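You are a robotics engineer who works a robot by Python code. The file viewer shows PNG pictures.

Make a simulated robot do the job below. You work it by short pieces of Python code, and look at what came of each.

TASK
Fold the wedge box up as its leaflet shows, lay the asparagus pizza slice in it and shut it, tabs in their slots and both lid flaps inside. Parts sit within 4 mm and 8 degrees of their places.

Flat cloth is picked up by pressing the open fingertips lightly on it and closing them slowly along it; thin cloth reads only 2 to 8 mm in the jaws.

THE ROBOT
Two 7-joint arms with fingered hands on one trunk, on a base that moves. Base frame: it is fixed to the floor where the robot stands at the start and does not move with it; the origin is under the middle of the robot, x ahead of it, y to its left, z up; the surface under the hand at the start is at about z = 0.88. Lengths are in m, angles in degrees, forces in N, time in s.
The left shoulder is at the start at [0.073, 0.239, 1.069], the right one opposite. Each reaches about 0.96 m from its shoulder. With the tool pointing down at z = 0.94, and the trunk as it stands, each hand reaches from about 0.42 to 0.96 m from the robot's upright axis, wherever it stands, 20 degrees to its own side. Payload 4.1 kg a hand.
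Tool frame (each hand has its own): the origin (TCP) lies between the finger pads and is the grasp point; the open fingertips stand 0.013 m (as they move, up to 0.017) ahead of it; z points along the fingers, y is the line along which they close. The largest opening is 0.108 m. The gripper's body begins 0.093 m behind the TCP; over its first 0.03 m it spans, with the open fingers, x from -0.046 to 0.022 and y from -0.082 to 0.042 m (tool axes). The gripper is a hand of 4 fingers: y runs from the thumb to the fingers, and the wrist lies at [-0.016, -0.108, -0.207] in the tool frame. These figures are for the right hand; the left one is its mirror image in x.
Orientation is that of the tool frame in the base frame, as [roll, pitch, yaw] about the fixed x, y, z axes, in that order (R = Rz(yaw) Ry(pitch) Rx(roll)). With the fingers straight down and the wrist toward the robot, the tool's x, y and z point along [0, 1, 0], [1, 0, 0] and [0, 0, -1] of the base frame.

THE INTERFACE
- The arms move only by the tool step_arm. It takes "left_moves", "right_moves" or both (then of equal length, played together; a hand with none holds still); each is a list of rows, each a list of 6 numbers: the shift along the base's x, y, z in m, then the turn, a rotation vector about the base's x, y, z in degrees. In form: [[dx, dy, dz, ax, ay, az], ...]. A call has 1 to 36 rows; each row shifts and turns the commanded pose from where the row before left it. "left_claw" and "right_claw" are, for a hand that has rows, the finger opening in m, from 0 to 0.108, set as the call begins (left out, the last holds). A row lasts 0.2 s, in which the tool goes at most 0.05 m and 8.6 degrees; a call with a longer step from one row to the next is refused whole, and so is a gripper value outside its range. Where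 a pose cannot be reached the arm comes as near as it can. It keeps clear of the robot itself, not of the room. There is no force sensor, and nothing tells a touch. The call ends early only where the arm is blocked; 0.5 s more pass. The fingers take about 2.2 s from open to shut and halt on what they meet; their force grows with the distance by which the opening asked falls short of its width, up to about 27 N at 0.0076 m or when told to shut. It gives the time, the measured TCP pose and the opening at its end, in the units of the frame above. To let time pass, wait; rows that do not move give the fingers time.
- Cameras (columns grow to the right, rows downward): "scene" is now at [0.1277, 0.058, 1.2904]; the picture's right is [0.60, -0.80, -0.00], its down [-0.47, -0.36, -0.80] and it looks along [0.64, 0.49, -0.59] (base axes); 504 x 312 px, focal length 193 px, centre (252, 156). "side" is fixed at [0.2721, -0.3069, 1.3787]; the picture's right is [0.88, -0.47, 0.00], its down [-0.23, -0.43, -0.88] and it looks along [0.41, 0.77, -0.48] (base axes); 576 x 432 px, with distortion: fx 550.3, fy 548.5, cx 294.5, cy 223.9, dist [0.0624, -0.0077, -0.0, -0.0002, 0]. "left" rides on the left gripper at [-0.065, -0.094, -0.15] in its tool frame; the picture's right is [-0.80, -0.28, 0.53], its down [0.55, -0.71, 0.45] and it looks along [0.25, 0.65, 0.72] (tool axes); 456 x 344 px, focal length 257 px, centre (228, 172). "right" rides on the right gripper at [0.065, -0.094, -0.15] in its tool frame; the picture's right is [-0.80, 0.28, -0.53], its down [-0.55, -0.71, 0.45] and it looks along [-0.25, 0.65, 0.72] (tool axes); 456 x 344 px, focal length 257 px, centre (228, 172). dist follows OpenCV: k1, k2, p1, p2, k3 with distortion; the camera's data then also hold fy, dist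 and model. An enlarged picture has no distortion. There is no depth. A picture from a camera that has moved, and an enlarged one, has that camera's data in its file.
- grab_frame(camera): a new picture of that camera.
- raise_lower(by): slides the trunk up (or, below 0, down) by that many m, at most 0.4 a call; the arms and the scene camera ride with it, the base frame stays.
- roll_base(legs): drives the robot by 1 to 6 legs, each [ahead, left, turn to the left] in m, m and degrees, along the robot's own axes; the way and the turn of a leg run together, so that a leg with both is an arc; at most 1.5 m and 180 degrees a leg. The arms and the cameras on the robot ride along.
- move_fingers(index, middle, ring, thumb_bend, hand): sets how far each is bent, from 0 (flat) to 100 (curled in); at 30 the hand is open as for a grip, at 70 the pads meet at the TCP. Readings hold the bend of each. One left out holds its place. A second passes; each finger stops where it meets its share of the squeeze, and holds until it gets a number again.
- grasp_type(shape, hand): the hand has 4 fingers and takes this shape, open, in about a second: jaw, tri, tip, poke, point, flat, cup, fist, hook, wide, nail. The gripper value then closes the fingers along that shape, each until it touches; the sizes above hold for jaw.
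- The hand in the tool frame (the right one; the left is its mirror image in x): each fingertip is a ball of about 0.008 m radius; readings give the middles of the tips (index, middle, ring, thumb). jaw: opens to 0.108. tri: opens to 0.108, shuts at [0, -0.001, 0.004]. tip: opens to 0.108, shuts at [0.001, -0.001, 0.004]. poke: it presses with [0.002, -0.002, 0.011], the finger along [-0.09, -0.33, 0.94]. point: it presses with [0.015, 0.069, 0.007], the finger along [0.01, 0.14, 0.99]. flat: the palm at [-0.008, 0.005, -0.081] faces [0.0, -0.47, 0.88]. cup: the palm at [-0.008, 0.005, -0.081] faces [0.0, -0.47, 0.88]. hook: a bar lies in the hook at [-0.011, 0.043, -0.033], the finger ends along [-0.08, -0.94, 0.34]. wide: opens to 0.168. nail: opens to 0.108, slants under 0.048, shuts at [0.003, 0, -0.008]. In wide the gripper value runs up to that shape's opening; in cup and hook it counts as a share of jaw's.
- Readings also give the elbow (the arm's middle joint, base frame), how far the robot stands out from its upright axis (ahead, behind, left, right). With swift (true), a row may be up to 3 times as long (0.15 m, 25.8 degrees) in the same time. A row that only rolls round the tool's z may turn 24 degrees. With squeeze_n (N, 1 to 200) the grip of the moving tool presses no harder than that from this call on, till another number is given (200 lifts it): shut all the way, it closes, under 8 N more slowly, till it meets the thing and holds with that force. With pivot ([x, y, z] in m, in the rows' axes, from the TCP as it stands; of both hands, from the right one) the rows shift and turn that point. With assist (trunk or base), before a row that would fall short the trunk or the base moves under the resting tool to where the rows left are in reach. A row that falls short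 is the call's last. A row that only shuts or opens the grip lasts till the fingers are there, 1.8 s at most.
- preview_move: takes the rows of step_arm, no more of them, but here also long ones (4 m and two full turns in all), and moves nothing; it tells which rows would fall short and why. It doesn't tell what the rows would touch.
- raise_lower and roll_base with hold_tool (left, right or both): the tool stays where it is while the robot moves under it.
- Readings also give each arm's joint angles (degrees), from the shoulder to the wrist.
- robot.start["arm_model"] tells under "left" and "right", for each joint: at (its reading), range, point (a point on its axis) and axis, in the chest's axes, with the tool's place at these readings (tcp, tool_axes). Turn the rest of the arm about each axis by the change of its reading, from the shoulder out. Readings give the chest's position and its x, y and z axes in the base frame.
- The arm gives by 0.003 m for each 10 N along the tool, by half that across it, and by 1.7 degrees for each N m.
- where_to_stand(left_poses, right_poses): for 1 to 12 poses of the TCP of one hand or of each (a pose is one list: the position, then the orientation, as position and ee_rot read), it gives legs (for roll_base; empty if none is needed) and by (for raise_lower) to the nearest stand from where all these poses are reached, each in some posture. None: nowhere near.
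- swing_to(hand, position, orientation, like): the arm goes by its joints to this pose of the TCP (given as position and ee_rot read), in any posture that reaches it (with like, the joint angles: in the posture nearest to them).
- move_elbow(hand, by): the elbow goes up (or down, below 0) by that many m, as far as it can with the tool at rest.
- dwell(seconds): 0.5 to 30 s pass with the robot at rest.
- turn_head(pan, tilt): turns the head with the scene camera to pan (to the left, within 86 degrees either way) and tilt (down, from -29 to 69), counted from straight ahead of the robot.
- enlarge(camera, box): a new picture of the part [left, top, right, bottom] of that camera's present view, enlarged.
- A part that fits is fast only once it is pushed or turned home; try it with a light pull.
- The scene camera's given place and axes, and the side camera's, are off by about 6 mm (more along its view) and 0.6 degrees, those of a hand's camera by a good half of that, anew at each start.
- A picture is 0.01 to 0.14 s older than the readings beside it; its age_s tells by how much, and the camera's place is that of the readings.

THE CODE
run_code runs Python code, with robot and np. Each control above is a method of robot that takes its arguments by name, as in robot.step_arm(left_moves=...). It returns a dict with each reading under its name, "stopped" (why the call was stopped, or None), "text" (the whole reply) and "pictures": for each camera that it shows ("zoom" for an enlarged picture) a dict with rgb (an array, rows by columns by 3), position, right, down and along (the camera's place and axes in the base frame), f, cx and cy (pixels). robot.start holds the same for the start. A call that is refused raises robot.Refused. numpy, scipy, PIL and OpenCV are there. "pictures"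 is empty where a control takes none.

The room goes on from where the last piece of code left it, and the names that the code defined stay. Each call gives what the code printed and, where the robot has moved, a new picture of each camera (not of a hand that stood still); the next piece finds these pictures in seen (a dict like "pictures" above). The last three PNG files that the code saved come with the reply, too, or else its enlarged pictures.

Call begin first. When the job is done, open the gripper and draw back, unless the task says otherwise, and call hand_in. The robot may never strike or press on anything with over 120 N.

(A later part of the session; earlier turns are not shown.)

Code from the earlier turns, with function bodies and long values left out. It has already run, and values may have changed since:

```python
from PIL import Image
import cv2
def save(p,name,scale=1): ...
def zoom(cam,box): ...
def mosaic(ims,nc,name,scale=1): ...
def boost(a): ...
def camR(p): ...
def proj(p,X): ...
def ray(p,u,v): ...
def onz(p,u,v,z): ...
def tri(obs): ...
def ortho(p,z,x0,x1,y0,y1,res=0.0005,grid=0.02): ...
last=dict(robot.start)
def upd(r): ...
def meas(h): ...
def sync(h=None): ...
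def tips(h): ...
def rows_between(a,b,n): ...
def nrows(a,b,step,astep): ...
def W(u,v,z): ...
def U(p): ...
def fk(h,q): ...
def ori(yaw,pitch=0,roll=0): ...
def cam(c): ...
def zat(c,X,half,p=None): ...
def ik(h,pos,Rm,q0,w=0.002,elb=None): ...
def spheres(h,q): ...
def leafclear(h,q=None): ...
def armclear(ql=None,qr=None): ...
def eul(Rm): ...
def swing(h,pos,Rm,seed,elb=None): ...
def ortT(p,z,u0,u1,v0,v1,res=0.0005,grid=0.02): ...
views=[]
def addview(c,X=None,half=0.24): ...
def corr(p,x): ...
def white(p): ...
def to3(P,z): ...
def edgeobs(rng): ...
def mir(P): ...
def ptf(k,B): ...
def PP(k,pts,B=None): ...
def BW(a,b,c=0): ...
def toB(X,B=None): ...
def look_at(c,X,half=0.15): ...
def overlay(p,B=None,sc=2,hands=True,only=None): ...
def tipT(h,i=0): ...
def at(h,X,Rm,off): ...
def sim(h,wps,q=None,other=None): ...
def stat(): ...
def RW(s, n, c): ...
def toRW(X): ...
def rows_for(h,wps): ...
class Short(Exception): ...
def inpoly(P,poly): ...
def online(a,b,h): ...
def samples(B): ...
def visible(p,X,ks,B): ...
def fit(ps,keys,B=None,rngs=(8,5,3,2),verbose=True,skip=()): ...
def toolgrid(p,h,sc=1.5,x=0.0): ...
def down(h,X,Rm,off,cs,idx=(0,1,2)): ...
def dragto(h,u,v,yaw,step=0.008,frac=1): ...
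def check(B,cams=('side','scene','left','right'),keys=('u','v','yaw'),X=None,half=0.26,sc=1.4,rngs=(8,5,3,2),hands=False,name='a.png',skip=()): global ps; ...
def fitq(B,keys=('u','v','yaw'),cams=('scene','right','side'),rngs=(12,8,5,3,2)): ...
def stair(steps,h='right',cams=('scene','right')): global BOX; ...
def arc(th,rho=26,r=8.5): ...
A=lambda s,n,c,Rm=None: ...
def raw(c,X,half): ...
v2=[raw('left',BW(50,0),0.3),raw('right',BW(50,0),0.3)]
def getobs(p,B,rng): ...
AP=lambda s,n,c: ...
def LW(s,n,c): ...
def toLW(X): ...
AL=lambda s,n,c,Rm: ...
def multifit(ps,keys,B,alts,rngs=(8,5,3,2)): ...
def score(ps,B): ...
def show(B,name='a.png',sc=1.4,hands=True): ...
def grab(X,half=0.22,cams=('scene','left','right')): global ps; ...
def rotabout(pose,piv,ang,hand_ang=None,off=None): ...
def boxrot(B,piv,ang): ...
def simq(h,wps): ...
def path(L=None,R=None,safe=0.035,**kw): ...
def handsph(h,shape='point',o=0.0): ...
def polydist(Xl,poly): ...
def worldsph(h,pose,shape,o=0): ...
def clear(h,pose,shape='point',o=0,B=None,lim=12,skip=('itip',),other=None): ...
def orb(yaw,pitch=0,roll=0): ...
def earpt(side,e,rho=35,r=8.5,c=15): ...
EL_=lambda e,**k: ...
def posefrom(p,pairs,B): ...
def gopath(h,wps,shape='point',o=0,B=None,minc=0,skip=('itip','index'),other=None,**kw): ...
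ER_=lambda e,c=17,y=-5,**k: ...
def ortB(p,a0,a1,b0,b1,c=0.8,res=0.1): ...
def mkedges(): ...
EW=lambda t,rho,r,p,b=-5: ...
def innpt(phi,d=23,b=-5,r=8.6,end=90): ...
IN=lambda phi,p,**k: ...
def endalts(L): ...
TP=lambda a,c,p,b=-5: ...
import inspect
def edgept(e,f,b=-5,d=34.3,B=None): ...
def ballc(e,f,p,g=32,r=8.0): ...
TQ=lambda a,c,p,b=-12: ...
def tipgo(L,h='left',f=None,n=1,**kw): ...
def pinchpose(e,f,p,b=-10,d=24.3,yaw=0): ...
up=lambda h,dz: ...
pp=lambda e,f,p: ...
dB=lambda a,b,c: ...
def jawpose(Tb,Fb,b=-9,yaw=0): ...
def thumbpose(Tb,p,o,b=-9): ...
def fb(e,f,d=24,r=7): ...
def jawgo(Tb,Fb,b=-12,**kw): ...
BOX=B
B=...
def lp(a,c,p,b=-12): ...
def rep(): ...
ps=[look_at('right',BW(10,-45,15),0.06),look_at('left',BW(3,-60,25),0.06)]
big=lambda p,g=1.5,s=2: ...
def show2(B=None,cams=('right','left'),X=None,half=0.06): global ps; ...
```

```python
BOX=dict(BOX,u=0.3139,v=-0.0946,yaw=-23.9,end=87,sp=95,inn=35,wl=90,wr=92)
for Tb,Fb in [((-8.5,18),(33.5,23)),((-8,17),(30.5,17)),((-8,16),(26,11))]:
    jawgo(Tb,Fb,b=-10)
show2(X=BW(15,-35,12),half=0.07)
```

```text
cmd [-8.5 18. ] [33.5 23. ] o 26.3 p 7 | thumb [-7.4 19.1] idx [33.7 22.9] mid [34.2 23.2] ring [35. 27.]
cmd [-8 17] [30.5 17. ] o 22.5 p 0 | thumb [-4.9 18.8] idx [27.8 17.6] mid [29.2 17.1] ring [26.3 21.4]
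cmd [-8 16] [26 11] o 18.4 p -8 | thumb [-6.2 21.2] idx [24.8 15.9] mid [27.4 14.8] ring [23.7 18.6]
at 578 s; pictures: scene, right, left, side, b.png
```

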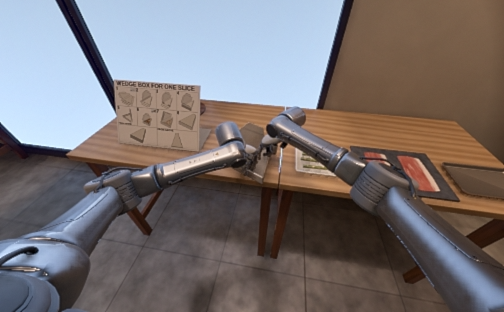

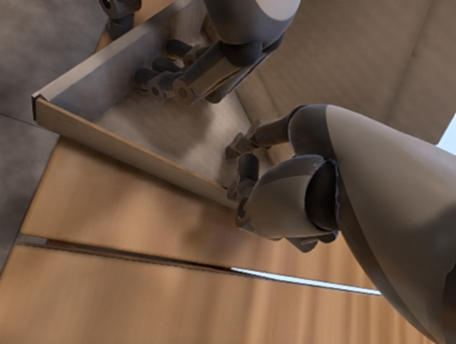

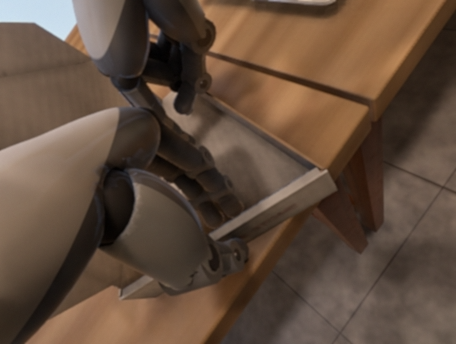

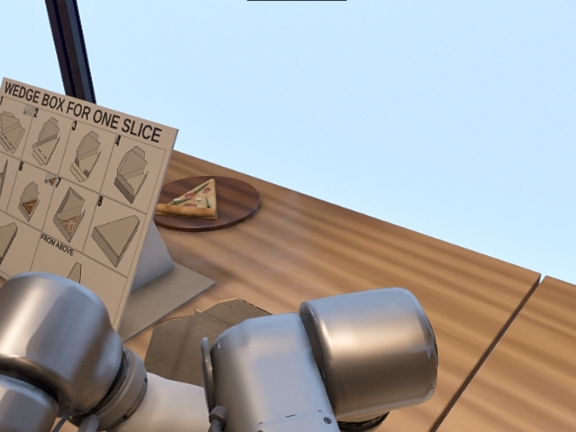

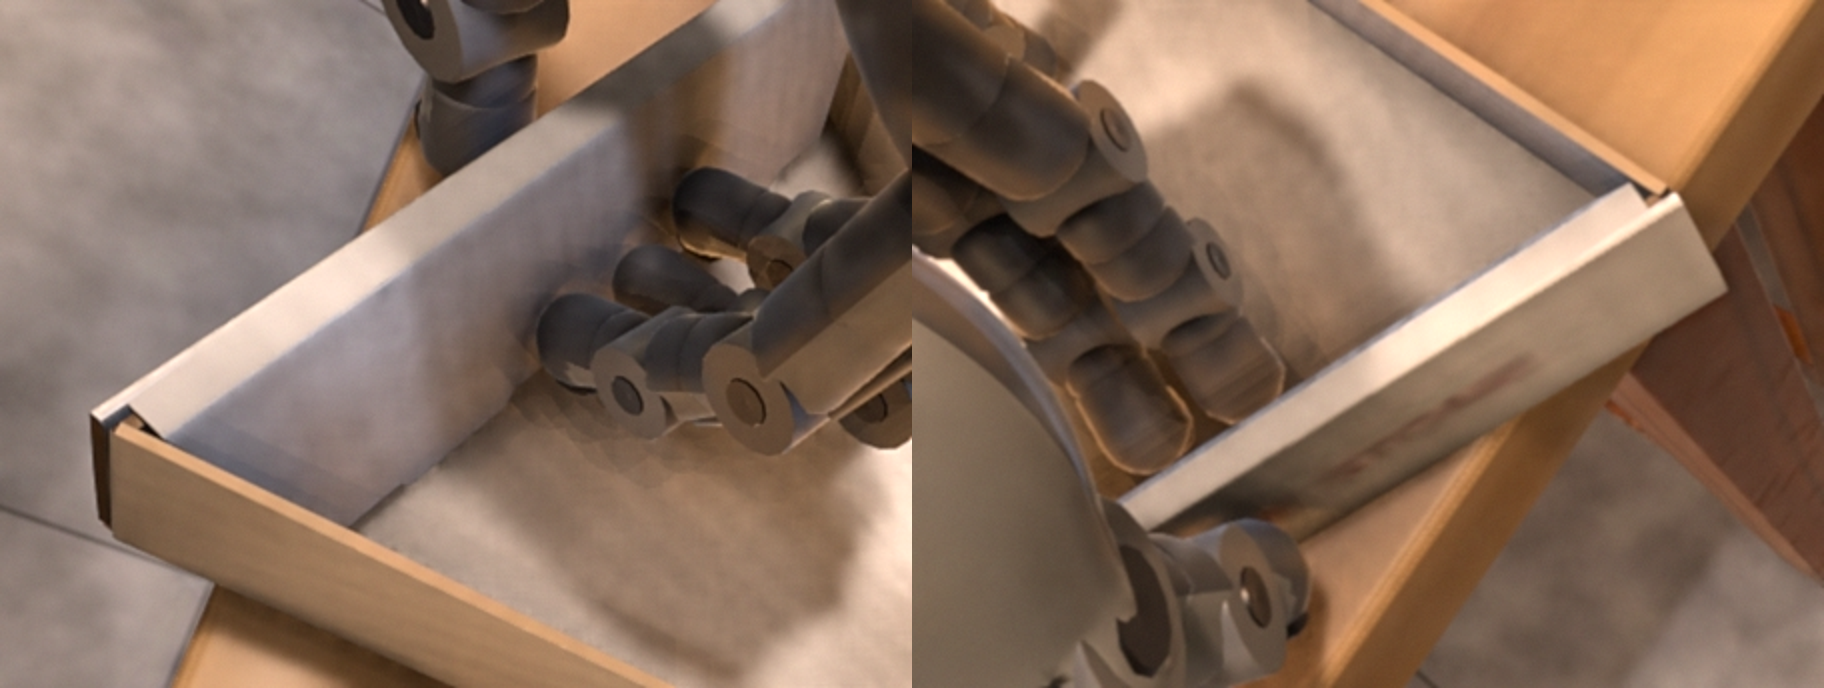

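```python
path(L=[lp(6,13,-8,b=-10)],lclaw=0.0,squeeze_n=200,step=0.002,astep=3,quiet=True); rep()
upd(robot.dwell(seconds=1)); rep()
path(L=[lp(3,14,-6,b=-10)],step=0.002,astep=3,quiet=True); rep()
show2(X=BW(10,-35,12),half=0.07)
```

```text
0.0139 thumb [-4.1 17.8] idx [21.3 13.8] mid [22.7 13.2] ring [21.  15.9] R [116.4   1.8   6.8]
0.0131 thumb [-4.2 17.8] idx [21.3 13.8] mid [22.7 13.1] ring [19.2 16.3] R [116.4   1.9   6.8]
0.0128 thumb [-5.5 18.3] idx [17.8 13.3] mid [20.1 15.3] ring [17.1 18.1] R [113.3   1.4   6.2]
at 581 s; pictures: scene, left, side, b.png
```

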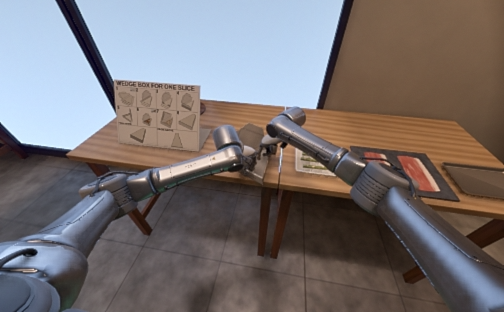

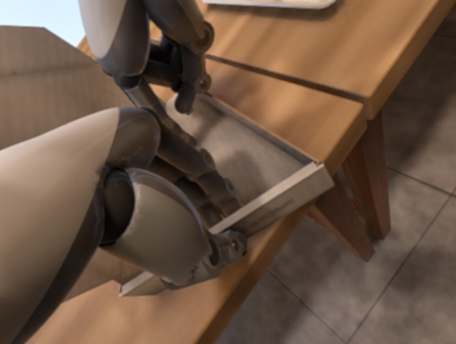

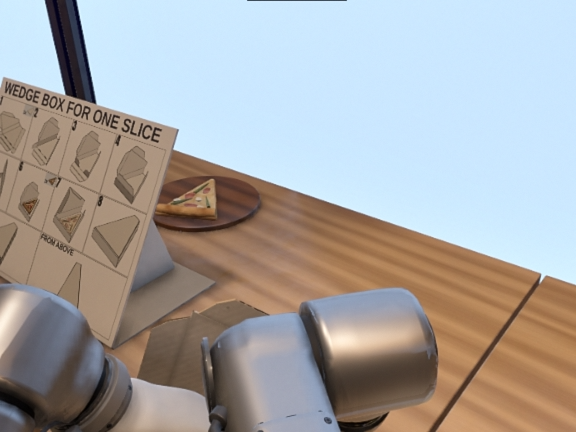

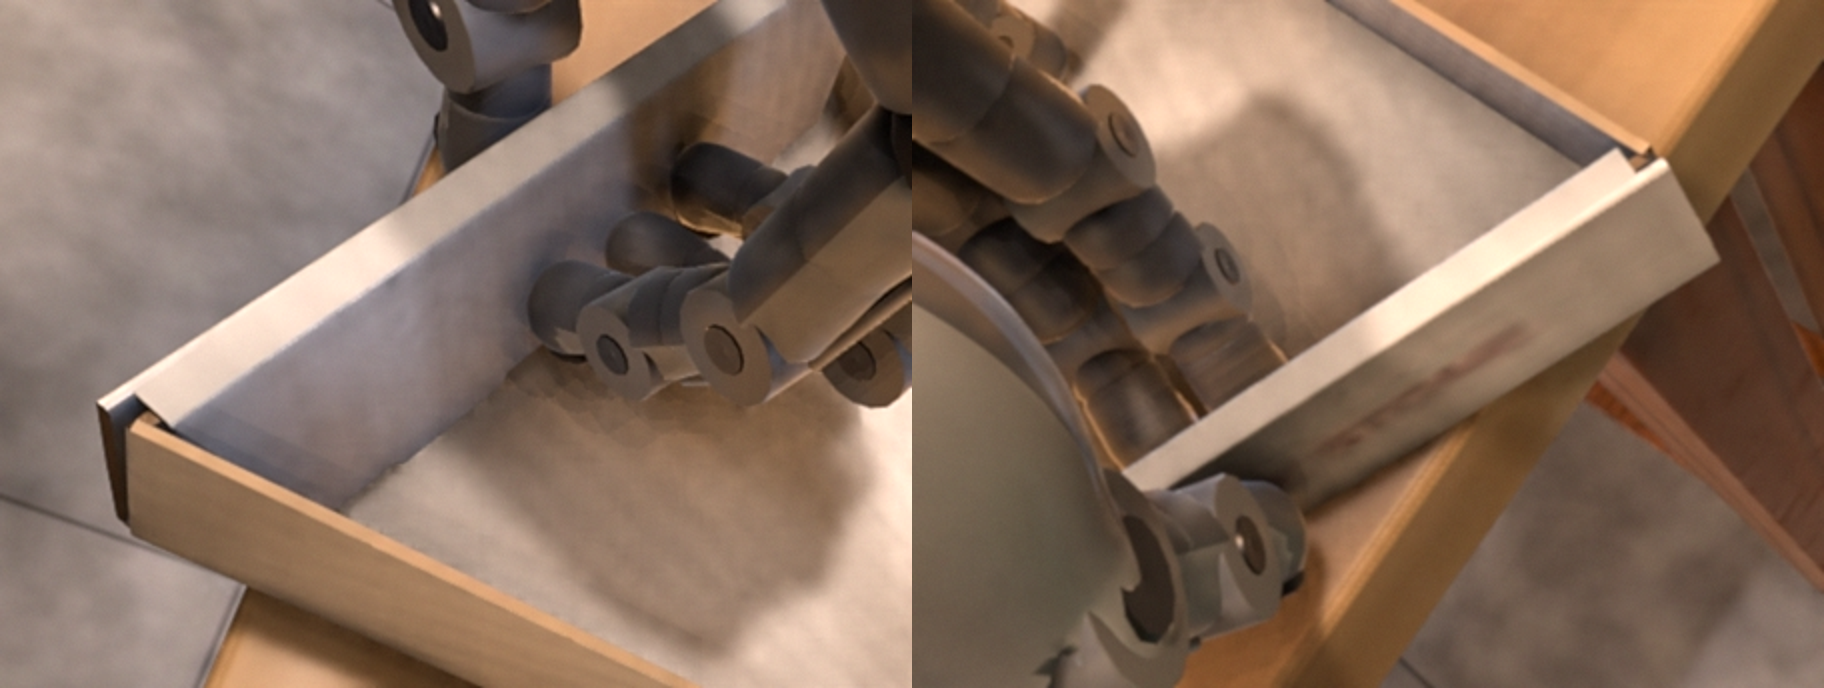

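```python
for i in range(3):
    for x in [(0,15,-6),(6,15,-2)]:
        path(L=[lp(*x,b=-10)],step=0.002,astep=3,quiet=True); print(x,end=' '); rep()
path(L=[lp(3,15,-4,b=-10)],step=0.002,astep=3,quiet=True); rep()
show2(X=BW(10,-35,12),half=0.07)
```

```text
(0, 15, -6) 0.0121 thumb [-8.2 17.4] idx [14.8 13. ] mid [15.7 13.7] ring [14.3 17.2] R [109.8   2.5   6. ]
(6, 15, -2) 0.0107 thumb [-4.  17.5] idx [18.4 14.6] mid [18.5 14.6] ring [18.  18.5] R [115.2   2.2   8.7]
(0, 15, -6) 0.0102 thumb [-8.6 19.1] idx [13.1 14.3] mid [13.8 14.9] ring [13.6 18.8] R [111.6   1.1   7.4]
(6, 15, -2) 0.0102 thumb [-3.1 17.4] idx [18.1 14.5] mid [17.9 15.7] ring [17.9 20. ] R [116.2   0.4   7.7]
(0, 15, -6) 0.0102 thumb [-8.1 19. ] idx [13.2 14.5] mid [14.6 16.4] ring [13.1 20.5] R [111.5   0.    5.3]
(6, 15, -2) 0.0106 thumb [-4.4 18.2] idx [17.3 15.7] mid [16.7 17.3] ring [16.7 20.8] R [115.8   1.6   6. ]
0.0106 thumb [-5.  17.9] idx [15.5 13.4] mid [16.  16.5] ring [16.1 20. ] R [112.9   1.    6.7]
at 589 s; pictures: scene, side, b.png
```

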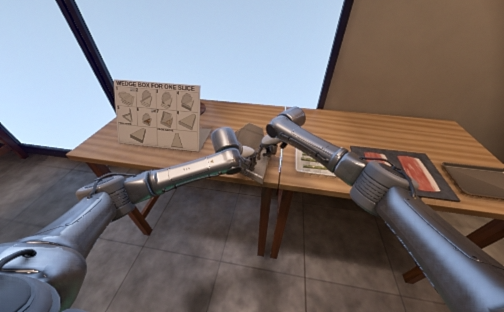

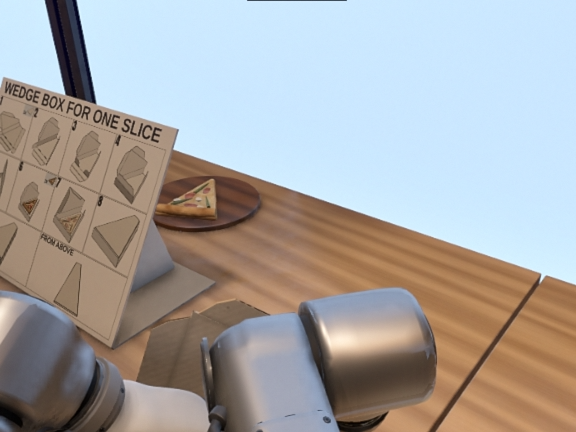

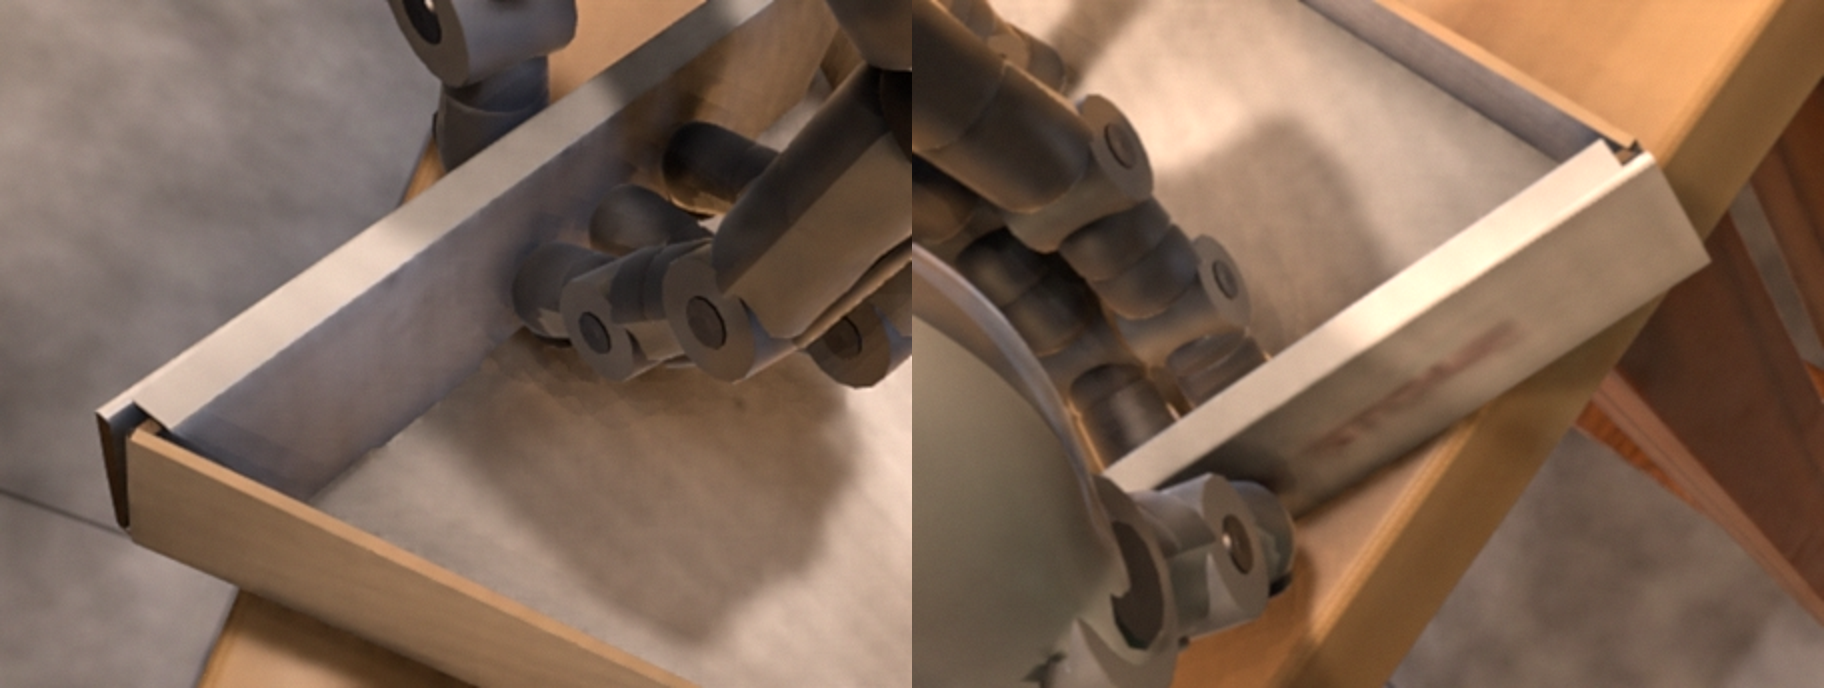

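```python
path(L=[lp(3.5,15,-4,b=-10)],lclaw=0.022,quiet=True); upd(robot.dwell(seconds=1)); rep()
show2(X=BW(10,-35,12),half=0.07)
```

```text
0.0227 thumb [-13.5  17.5] idx [22.3 14.5] mid [22.3 13.5] ring [23.8 17.8] R [112.8   2.    7.2]
at 592 s; pictures: scene, left, side, b.png
```

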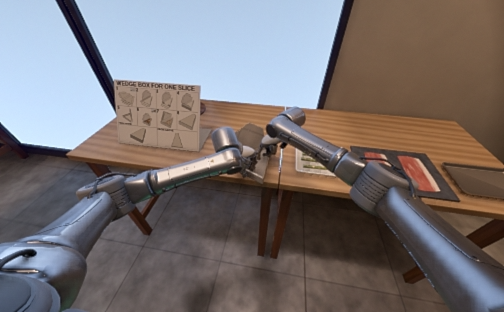

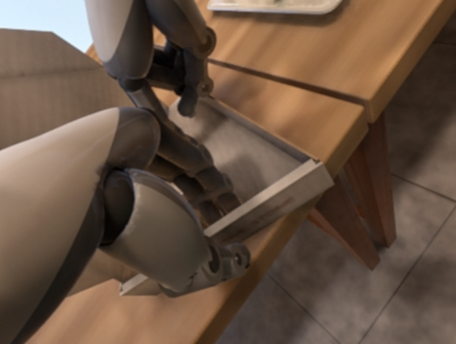

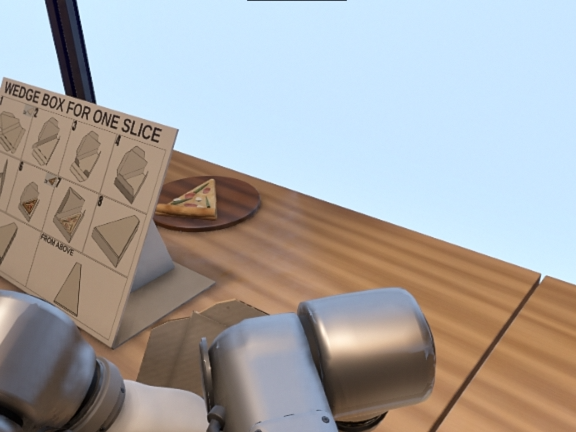

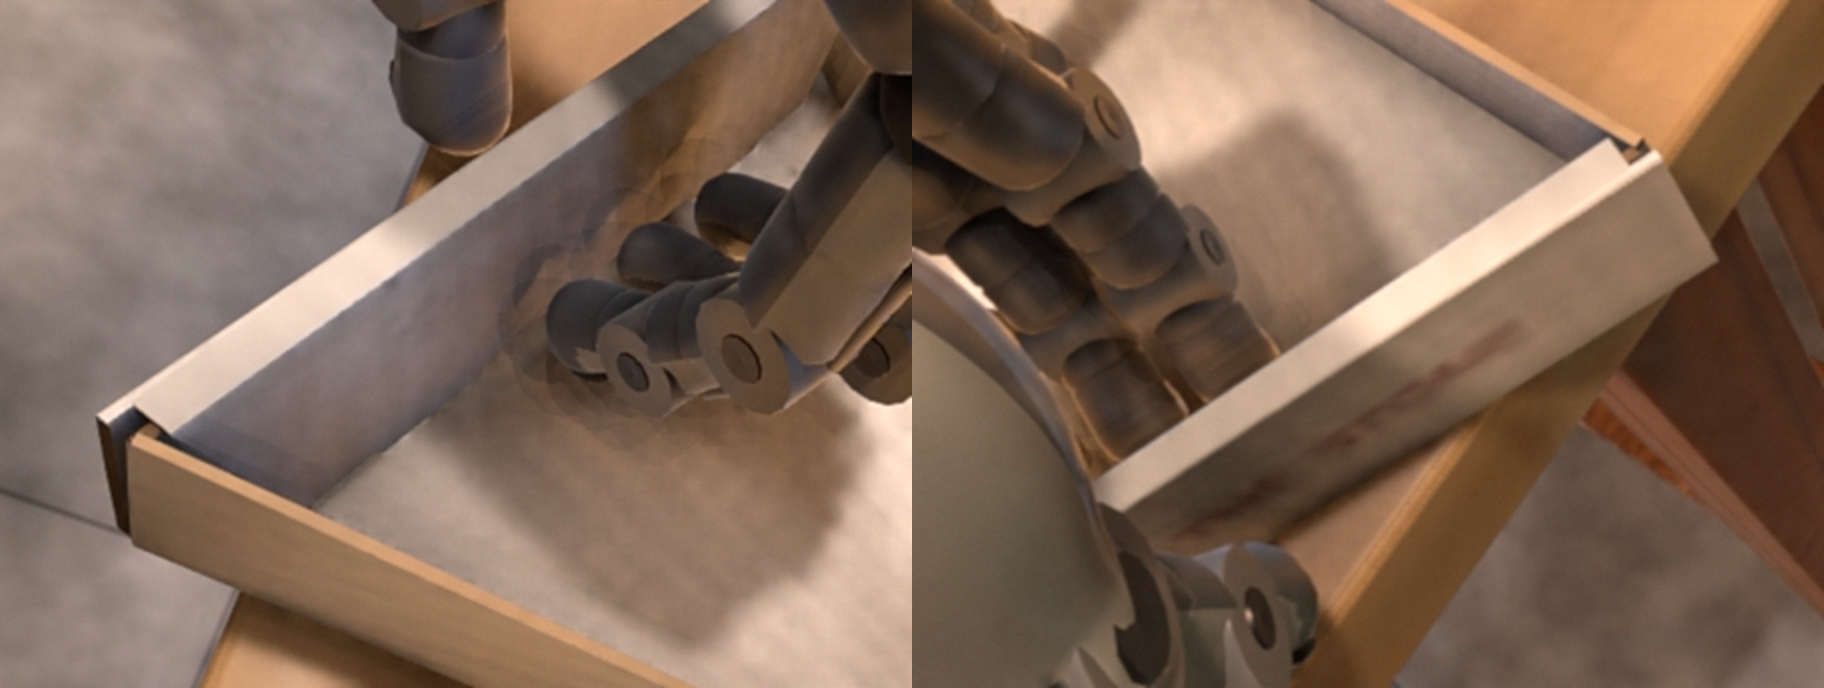

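```python
path(L=[lp(3.5,60,-4,b=-10),lp(-20,100,5,b=-10),lp(-70,130,10,b=-10)],quiet=True)
grab(BW(40,0,20),0.17)
B=multifit(ps,['u','v','yaw','end','wl','wr','lid'],dict(BOX,end=87,sp=95,inn=85,el=109,er=109,lid=5),[{}],rngs=(5,3,2))
show(B,'a.png',1.3)
p=look_at('right',BW(8,-5,10),0.085); 
save(big(p,1.5,3),'b.png')
```

```text
{'u': 0.3127, 'v': -0.0958, 'yaw': -23.2, 'end': 87.5, 'wl': 90.3, 'wr': 94.7, 'lid': 4.8} score 170.88
at 594 s; pictures: scene, right, left, side, a.png, b.png
```

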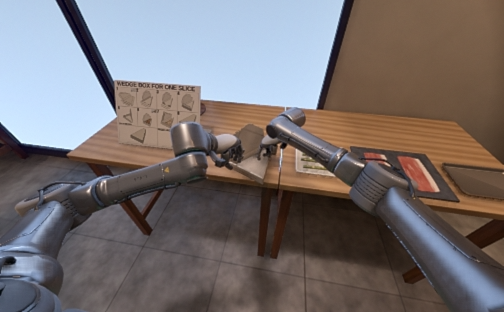

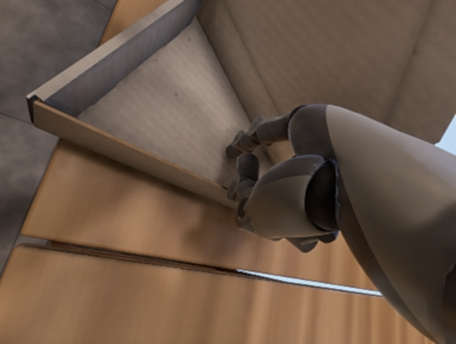

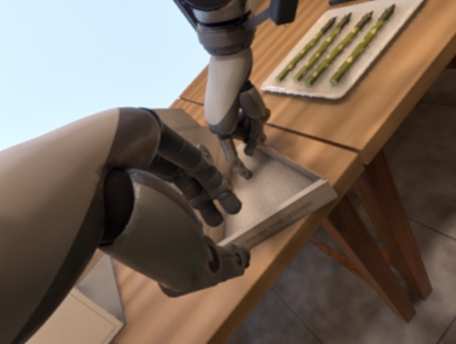

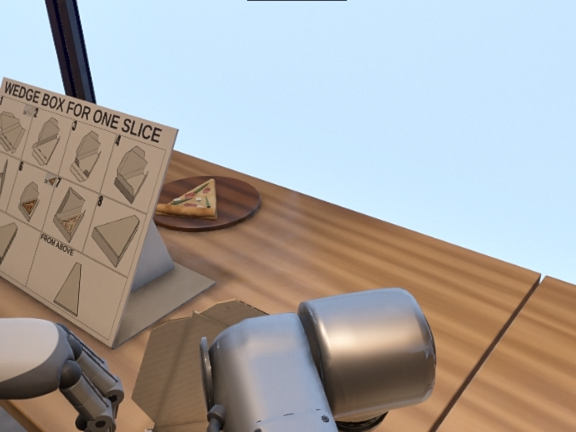

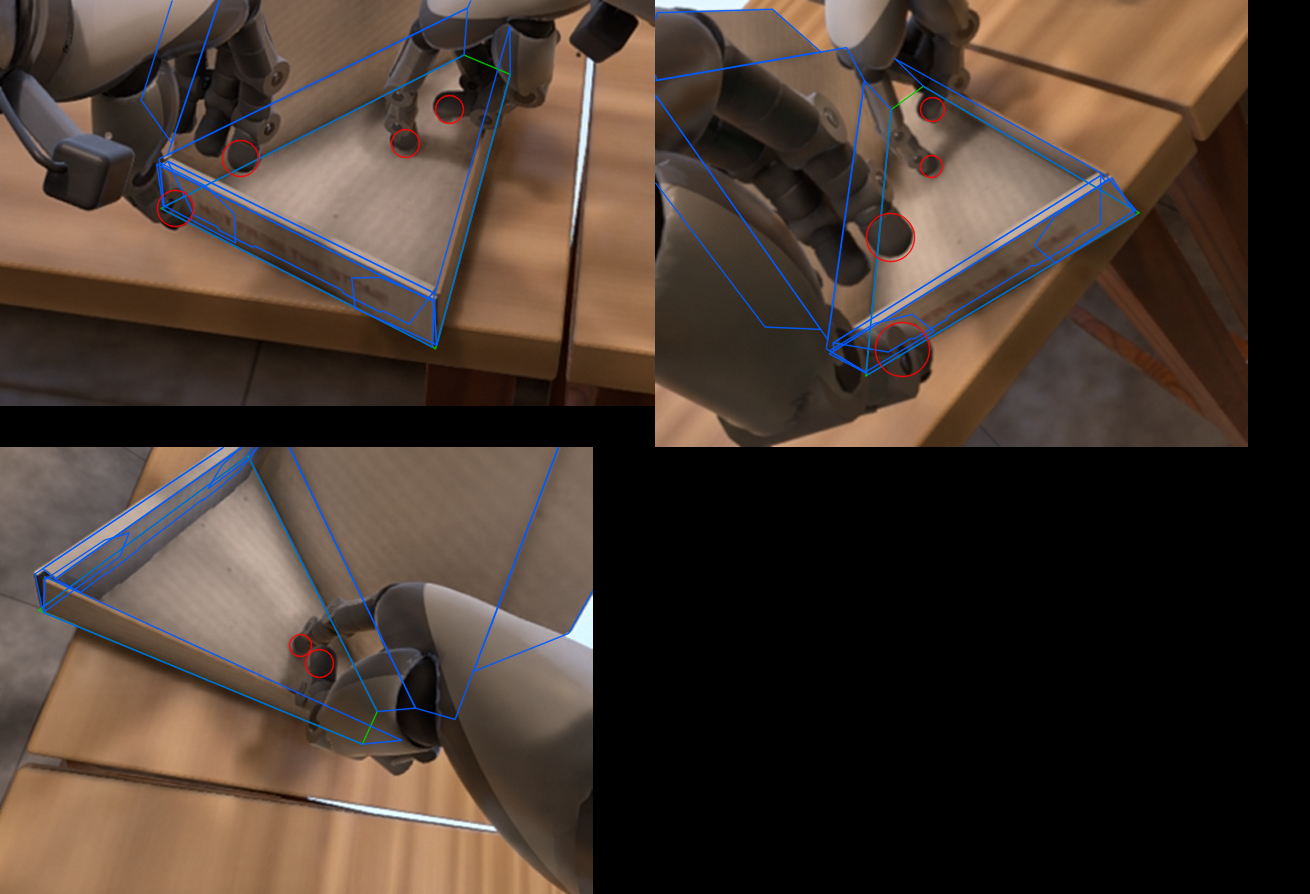

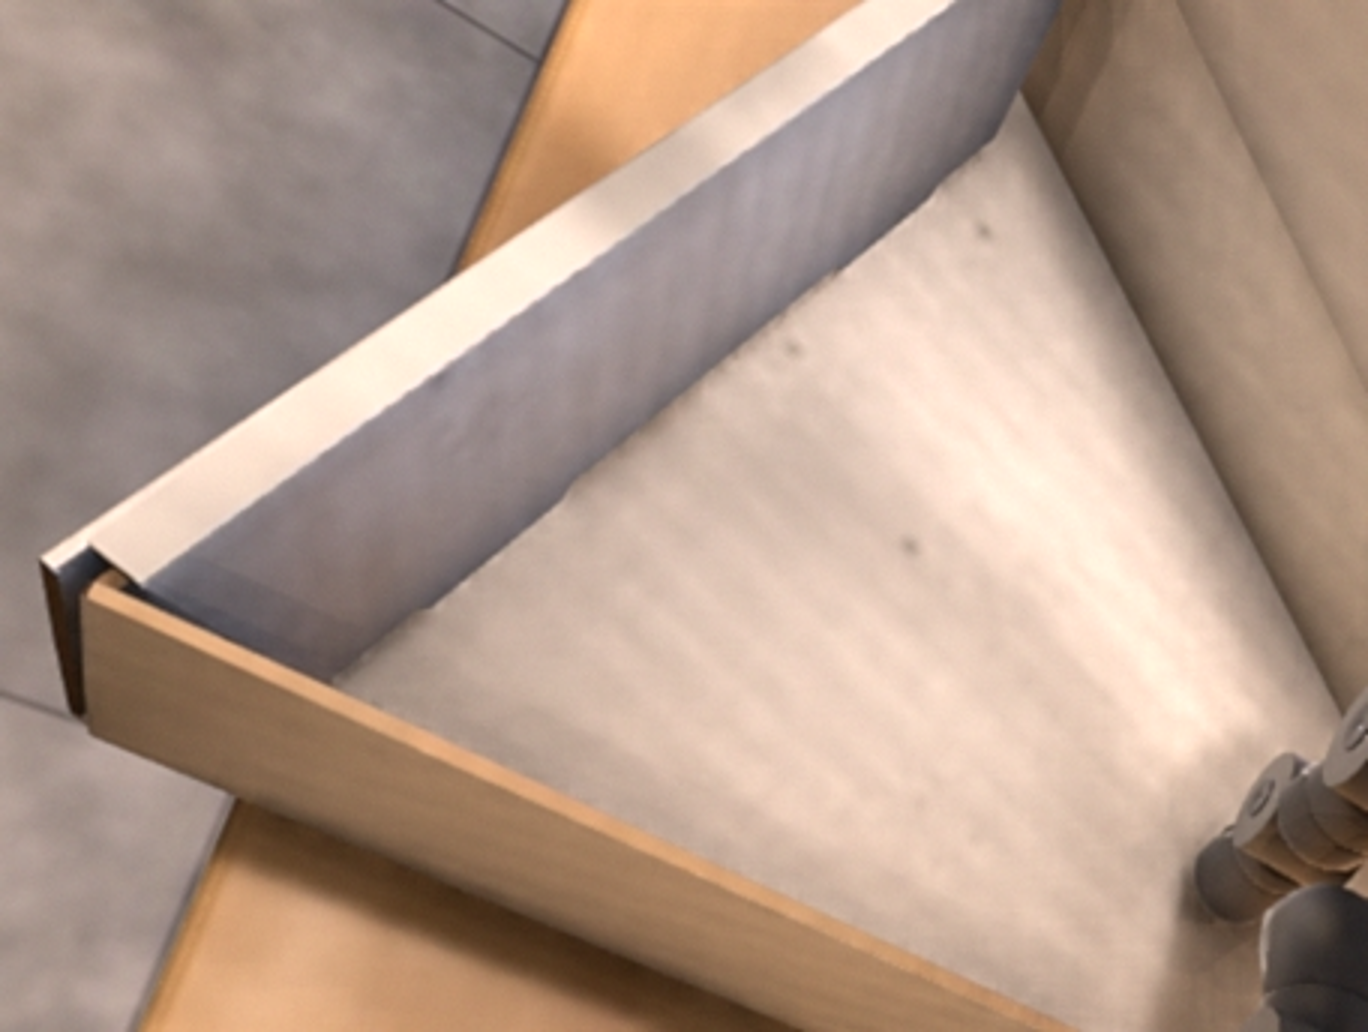

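```python
BOX=B
pz=p
def findpics(x,name,depth=0):
    if isinstance(x,dict):
        if 'rgb' in x and 'position' in x: print(name,x['rgb'].shape,x.get('cam'),round(x['f']),U(np.array(x['position'])).round(3))
        elif depth<2:
            for k,v in x.items(): findpics(v,name+'[%r]'%(k,),depth+1)
    elif isinstance(x,(list,tuple)) and depth<2 and len(x)<20:
        for k,v in enumerate(x): findpics(v,name+'[%d]'%k,depth+1)
for k,v in list(globals().items()):
    if not k.startswith('_'): findpics(v,k)
import os; print(os.listdir('.'))
im=ortB(pz,-5,70,-80,80,c=0.8,res=0.12); save(np.clip(im*1.4,0,255).astype('uint8'),'b.png')
```

```text
seen['scene'] (312, 504, 3) None 193 [-0.211 -0.219  1.484]
seen['right'] (344, 456, 3) None 257 [ 0.307 -0.23   1.063]
seen['left'] (344, 456, 3) None 257 [ 0.11  -0.085  1.15 ]
seen['side'] (432, 576, 3) None 550 [ 0.132 -0.388  1.379]
zs (435, 576, 3) None 1266 [ 0.132 -0.388  1.379]
S['scene'] (312, 504, 3) None 193 [0.14  0.004 1.29 ]
S['right'] (344, 456, 3) None 257 [ 0.489 -0.121  1.322]
S['left'] (344, 456, 3) None 257 [0.483 0.298 1.345]
S['side'] (432, 576, 3) None 550 [ 0.132 -0.388  1.379]
zc (312, 504, 3) None 668 [0.14  0.004 1.29 ]
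look[0] (312, 504, 3) None 193 [ 0.093 -0.101  1.292]
look[1] (312, 504, 3) None 193 [ 0.133 -0.053  1.284]
look[2] (312, 504, 3) None 193 [0.116 0.051 1.3  ]
look[3] (312, 504, 3) None 193 [ 0.114 -0.016  1.25 ]
p (344, 456, 3) right 496 [ 0.304 -0.23   1.068]
last['pictures']['scene'] (312, 504, 3) None 193 [0.14  0.004 1.29 ]
last['pictures']['right'] (344, 456, 3) None 257 [ 0.489 -0.121  1.322]
last['pictures']['left'] (344, 456, 3) None 257 [0.483 0.298 1.345]
last['pictures']['side'] (432, 576, 3) None 550 [ 0.132 -0.388  1.379]
z1 (312, 504, 3) None 1204 [ 0.107 -0.072  1.485]
z2 (344, 456, 3) None 1050 [ 0.34  -0.128  1.37 ]
z3 (435, 576, 3) None 3262 [ 0.132 -0.388  1.379]
zl (344, 456, 3) None 436 [ 0.55  -0.025  1.349]
views[0] (435, 576, 3) side 991 [ 0.132 -0.388  1.379]
views[1] (312, 504, 3) scene 889 [ 0.106 -0.218  1.481]
views[2] (344, 456, 3) left 395 [ 0.55  -0.025  1.349]
views[3] (344, 456, 3) left 468 [ 0.569 -0.097  1.37 ]
views[4] (344, 456, 3) left 417 [ 0.686 -0.085  1.333]
views[5] (344, 456, 3) left 404 [ 0.553 -0.202  1.249]
views[6] (344, 456, 3) right 425 [ 0.485 -0.188  1.298]
views[7] (344, 456, 3) right 334 [ 0.662 -0.082  1.292]
views[8] (344, 456, 3) right 334 [ 0.57  -0.248  1.169]
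ps[0] (312, 504, 3) scene 1203 [-0.22  -0.219  1.494]
ps[1] (344, 456, 3) left 459 [ 0.111 -0.089  1.15 ]
ps[2] (344, 456, 3) right 257 [ 0.304 -0.23   1.068]
ps0 (432, 576, 3) None 550 [ 0.131 -0.388  1.379]
p1 (312, 504, 3) scene 1203 [-0.119 -0.216  1.491]
v2[0] (344, 456, 3) left 257 [0.282 0.013 1.067]
v2[1] (344, 456, 3) right 257 [ 0.202 -0.333  1.05 ]
v2[2] (344, 456, 3) right 388 [ 0.159 -0.448  1.249]
v2[3] (344, 456, 3) left 257 [ 0.262 -0.004  1.131]
v2[4] (344, 456, 3) left 257 [ 0.285 -0.05   1.23 ]
v2[5] (344, 456, 3) left 257 [ 0.208 -0.106  1.122]
v2[6] (344, 456, 3) left 257 [0.258 0.038 1.169]
v2[7] (312, 504, 3) scene 644 [-0.112 -0.217  1.484]
v2[8] (312, 504, 3) scene 643 [-0.127 -0.21   1.465]
v2[9] (312, 504, 3) scene 635 [-0.113 -0.235  1.479]
v2[10] (344, 456, 3) right 257 [ 0.233 -0.224  1.129]
v2[11] (344, 456, 3) right 257 [ 0.262 -0.155  1.229]
v2[12] (344, 456, 3) right 257 [ 0.206 -0.114  1.12 ]
v2[13] (344, 456, 3) right 257 [ 0.297 -0.251  1.168]
v2[14] (435, 576, 3) side 1005 [ 0.132 -0.388  1.379]
pz (344, 456, 3) right 496 [ 0.304 -0.23   1.068]
['now.json', '.link', '.new', 'a.png', '.mark', 'c.png', '.shown', 'printed.txt', 'pics', 'b.png']
at 594 s; pictures: b.png
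```

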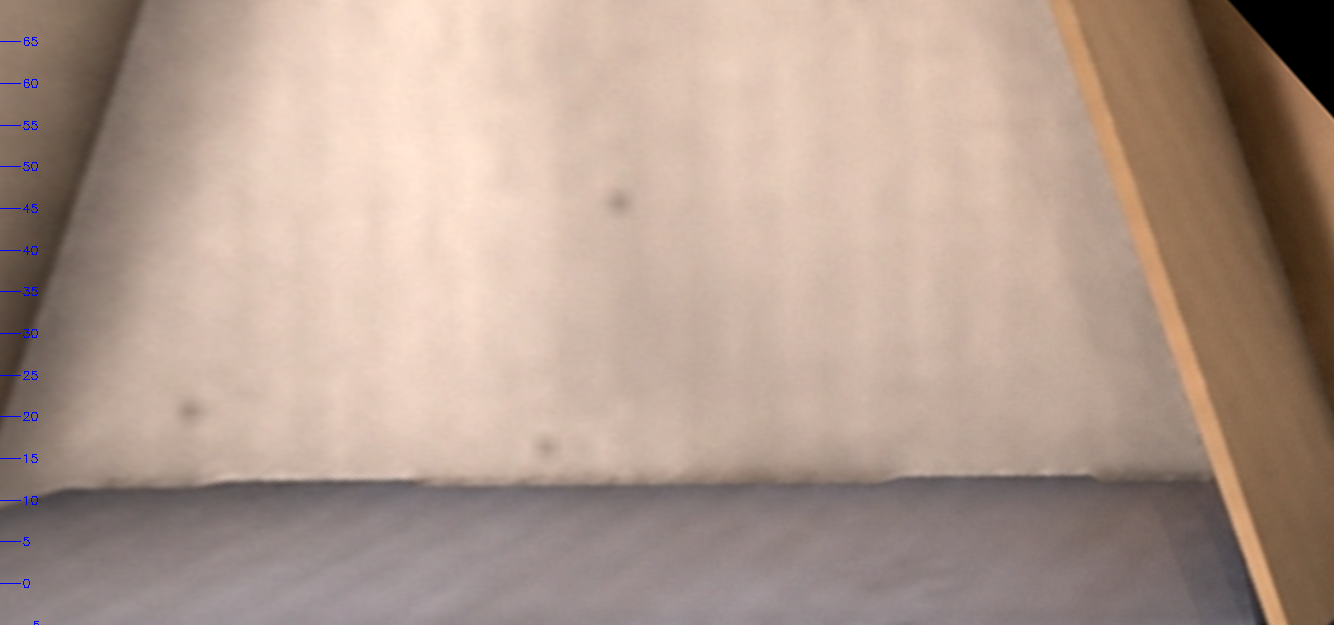

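```python
mosaic([cv2.resize(x['rgb'],(456,344)) for x in v2[:7]+v2[10:14]+views[2:9]],4,'a.png')
```

```text
at 594 s; pictures: a.png
```

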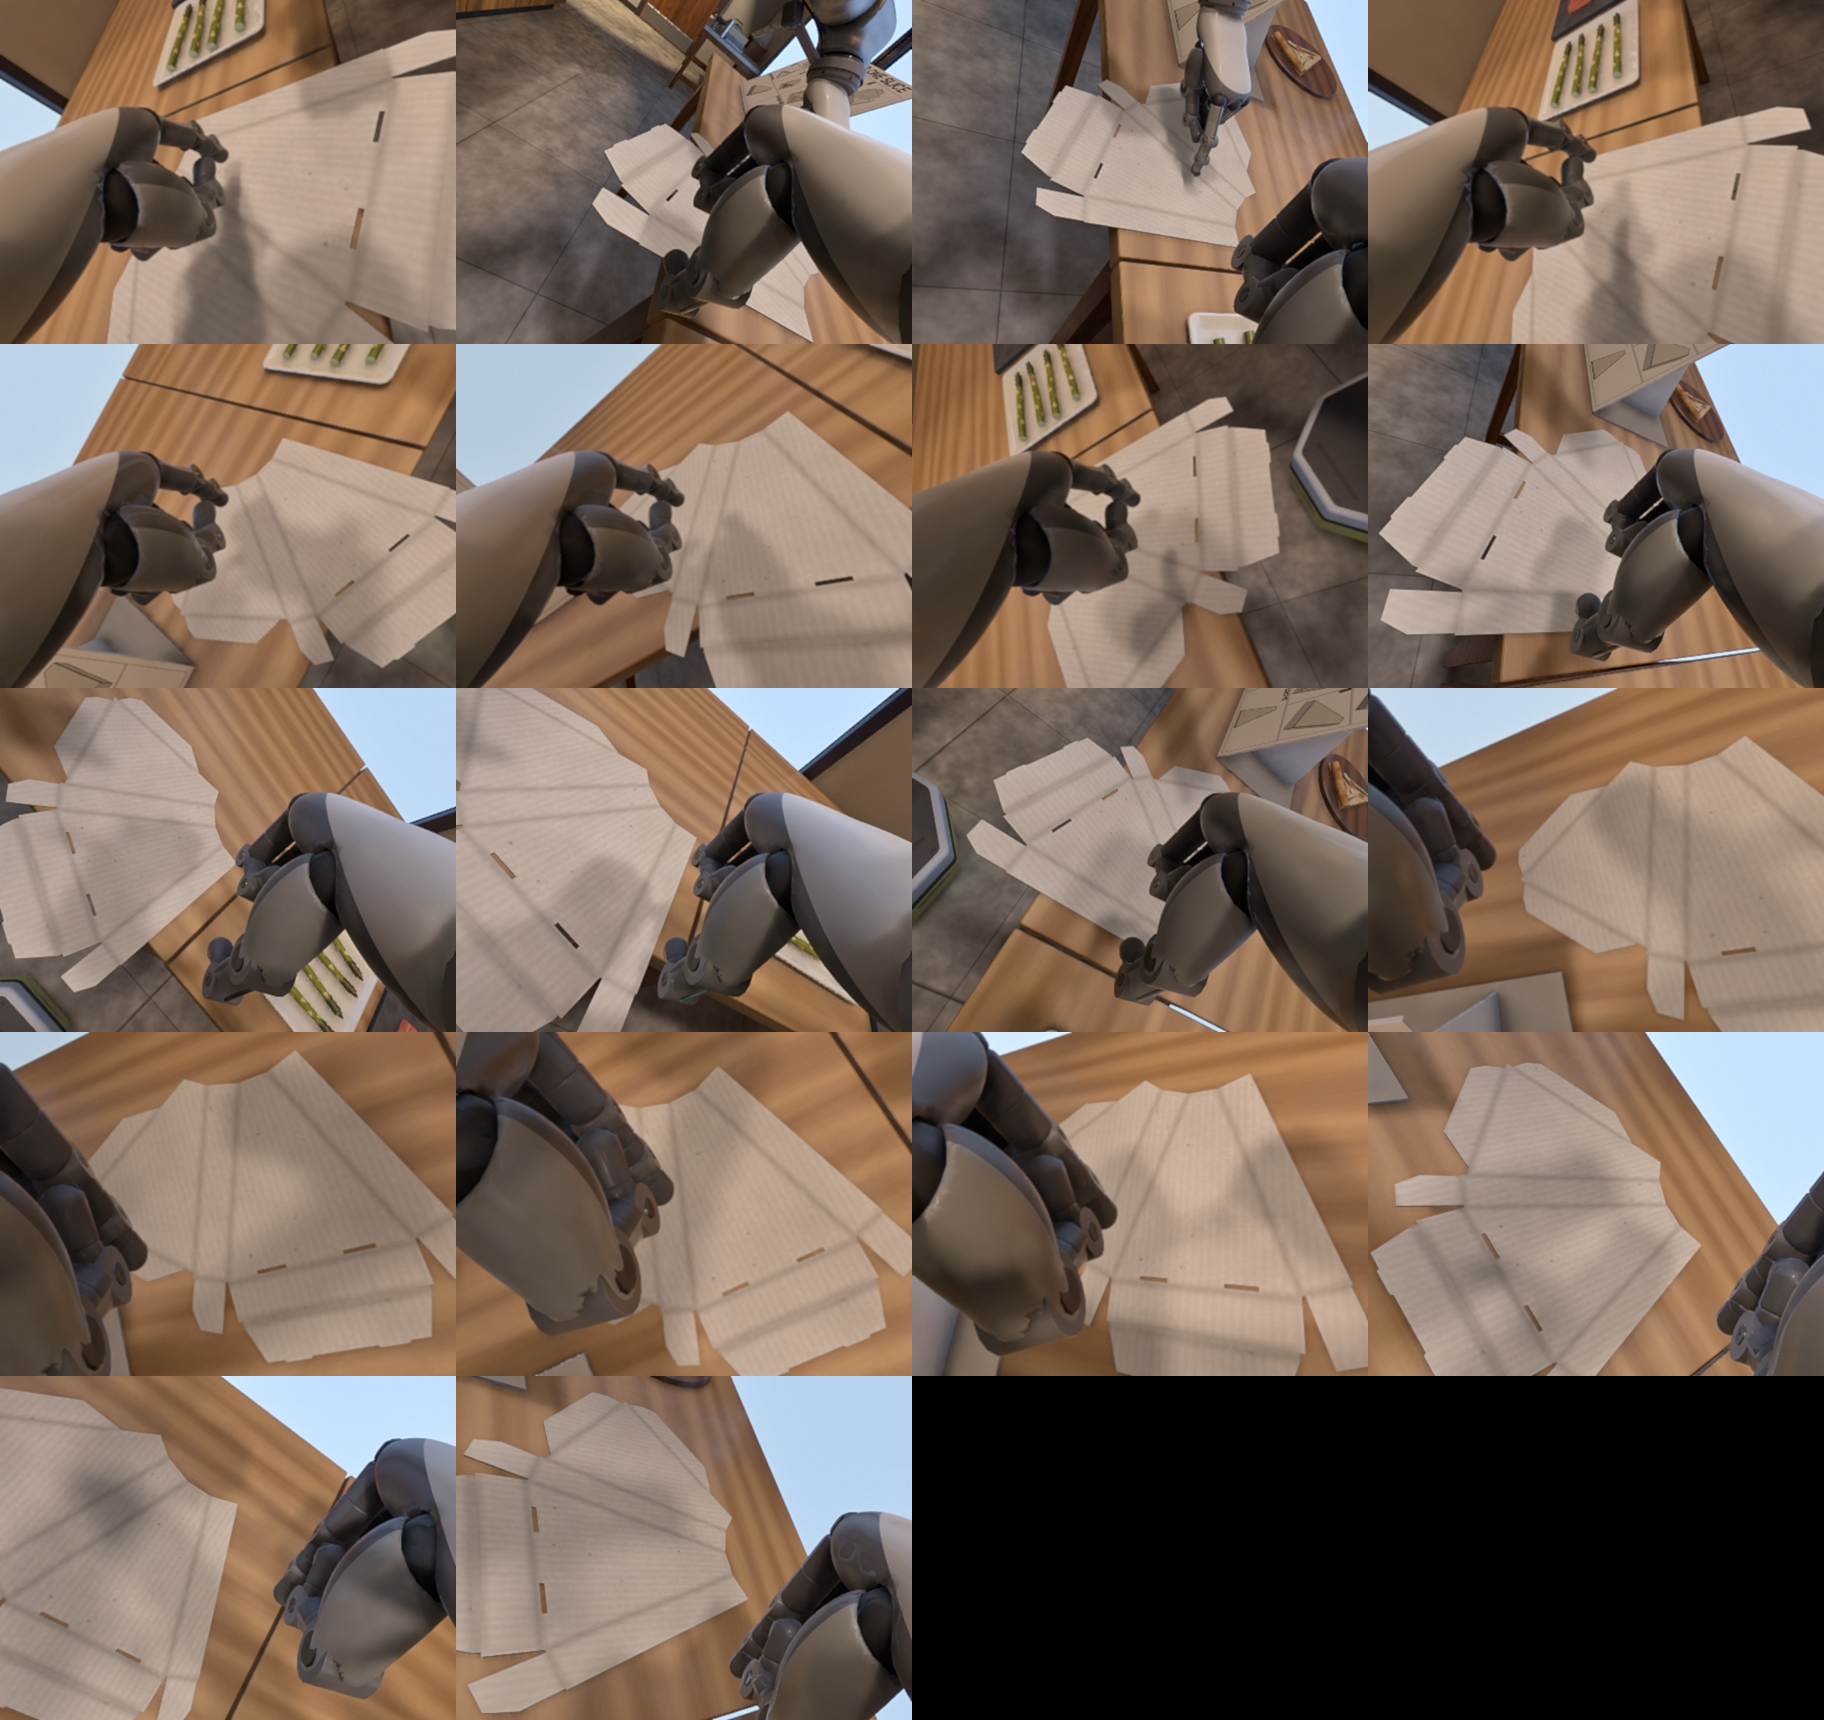

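```python
def rect_old(p,s1,s2,z=0.883):
    # s1: left slot centre px, s2: right slot centre px
    A=onz(p,s1,z); C=onz(p,s2,z); m=(A+C)/2; eb=(A-C)/np.linalg.norm(A-C); ea=np.cross(eb,[0,0,1.])
    res=0.12; A_,B_=np.meshgrid(np.arange(60,-15,-res),np.arange(80,-80,-res),indexing='ij')
    X=m+A_[...,None]/1000*ea+B_[...,None]/1000*eb
    uv=proj(p,X).astype(np.float32); im=cv2.remap(p['rgb'],uv[...,0]-.5,uv[...,1]-.5,cv2.INTER_CUBIC).astype(float)
    im=np.clip((im-im.mean())*2.2+150,0,255).astype('uint8').copy()
    for a in range(-15,60,5):
        y=int((60-a)/res); cv2.line(im,(0,y),(20,y),(0,0,255),1); cv2.putText(im,str(a),(22,y+4),0,0.4,(0,0,255),1)
    print(np.linalg.norm(A-C)); return im
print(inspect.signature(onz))
mosaic([rect_old(v2[0],(358,228),(379,126)),rect_old(v2[12],(46.5,177),(111,247))],1,'a.png')
```

```text
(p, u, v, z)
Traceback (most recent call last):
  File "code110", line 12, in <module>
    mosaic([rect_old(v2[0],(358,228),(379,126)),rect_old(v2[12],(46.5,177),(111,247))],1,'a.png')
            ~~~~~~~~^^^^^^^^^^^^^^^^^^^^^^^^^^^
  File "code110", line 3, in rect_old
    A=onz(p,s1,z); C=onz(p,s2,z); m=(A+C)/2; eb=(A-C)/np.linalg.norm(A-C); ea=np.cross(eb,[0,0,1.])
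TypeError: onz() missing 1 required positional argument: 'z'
at 594 s; pictures: none, as the robot has not moved
```

```python
_onz=onz
def onzp(p,s,z): return _onz(p,s[0],s[1],z)
src=inspect.getsource(rect_old).replace('onz(','onzp('); exec(src)
mosaic([rect_old(v2[0],(358,228),(379,126)),rect_old(v2[12],(46.5,177),(111,247))],1,'a.png')
```

```text
0.08068895166316178
0.07948859303005124
at 594 s; pictures: a.png
```

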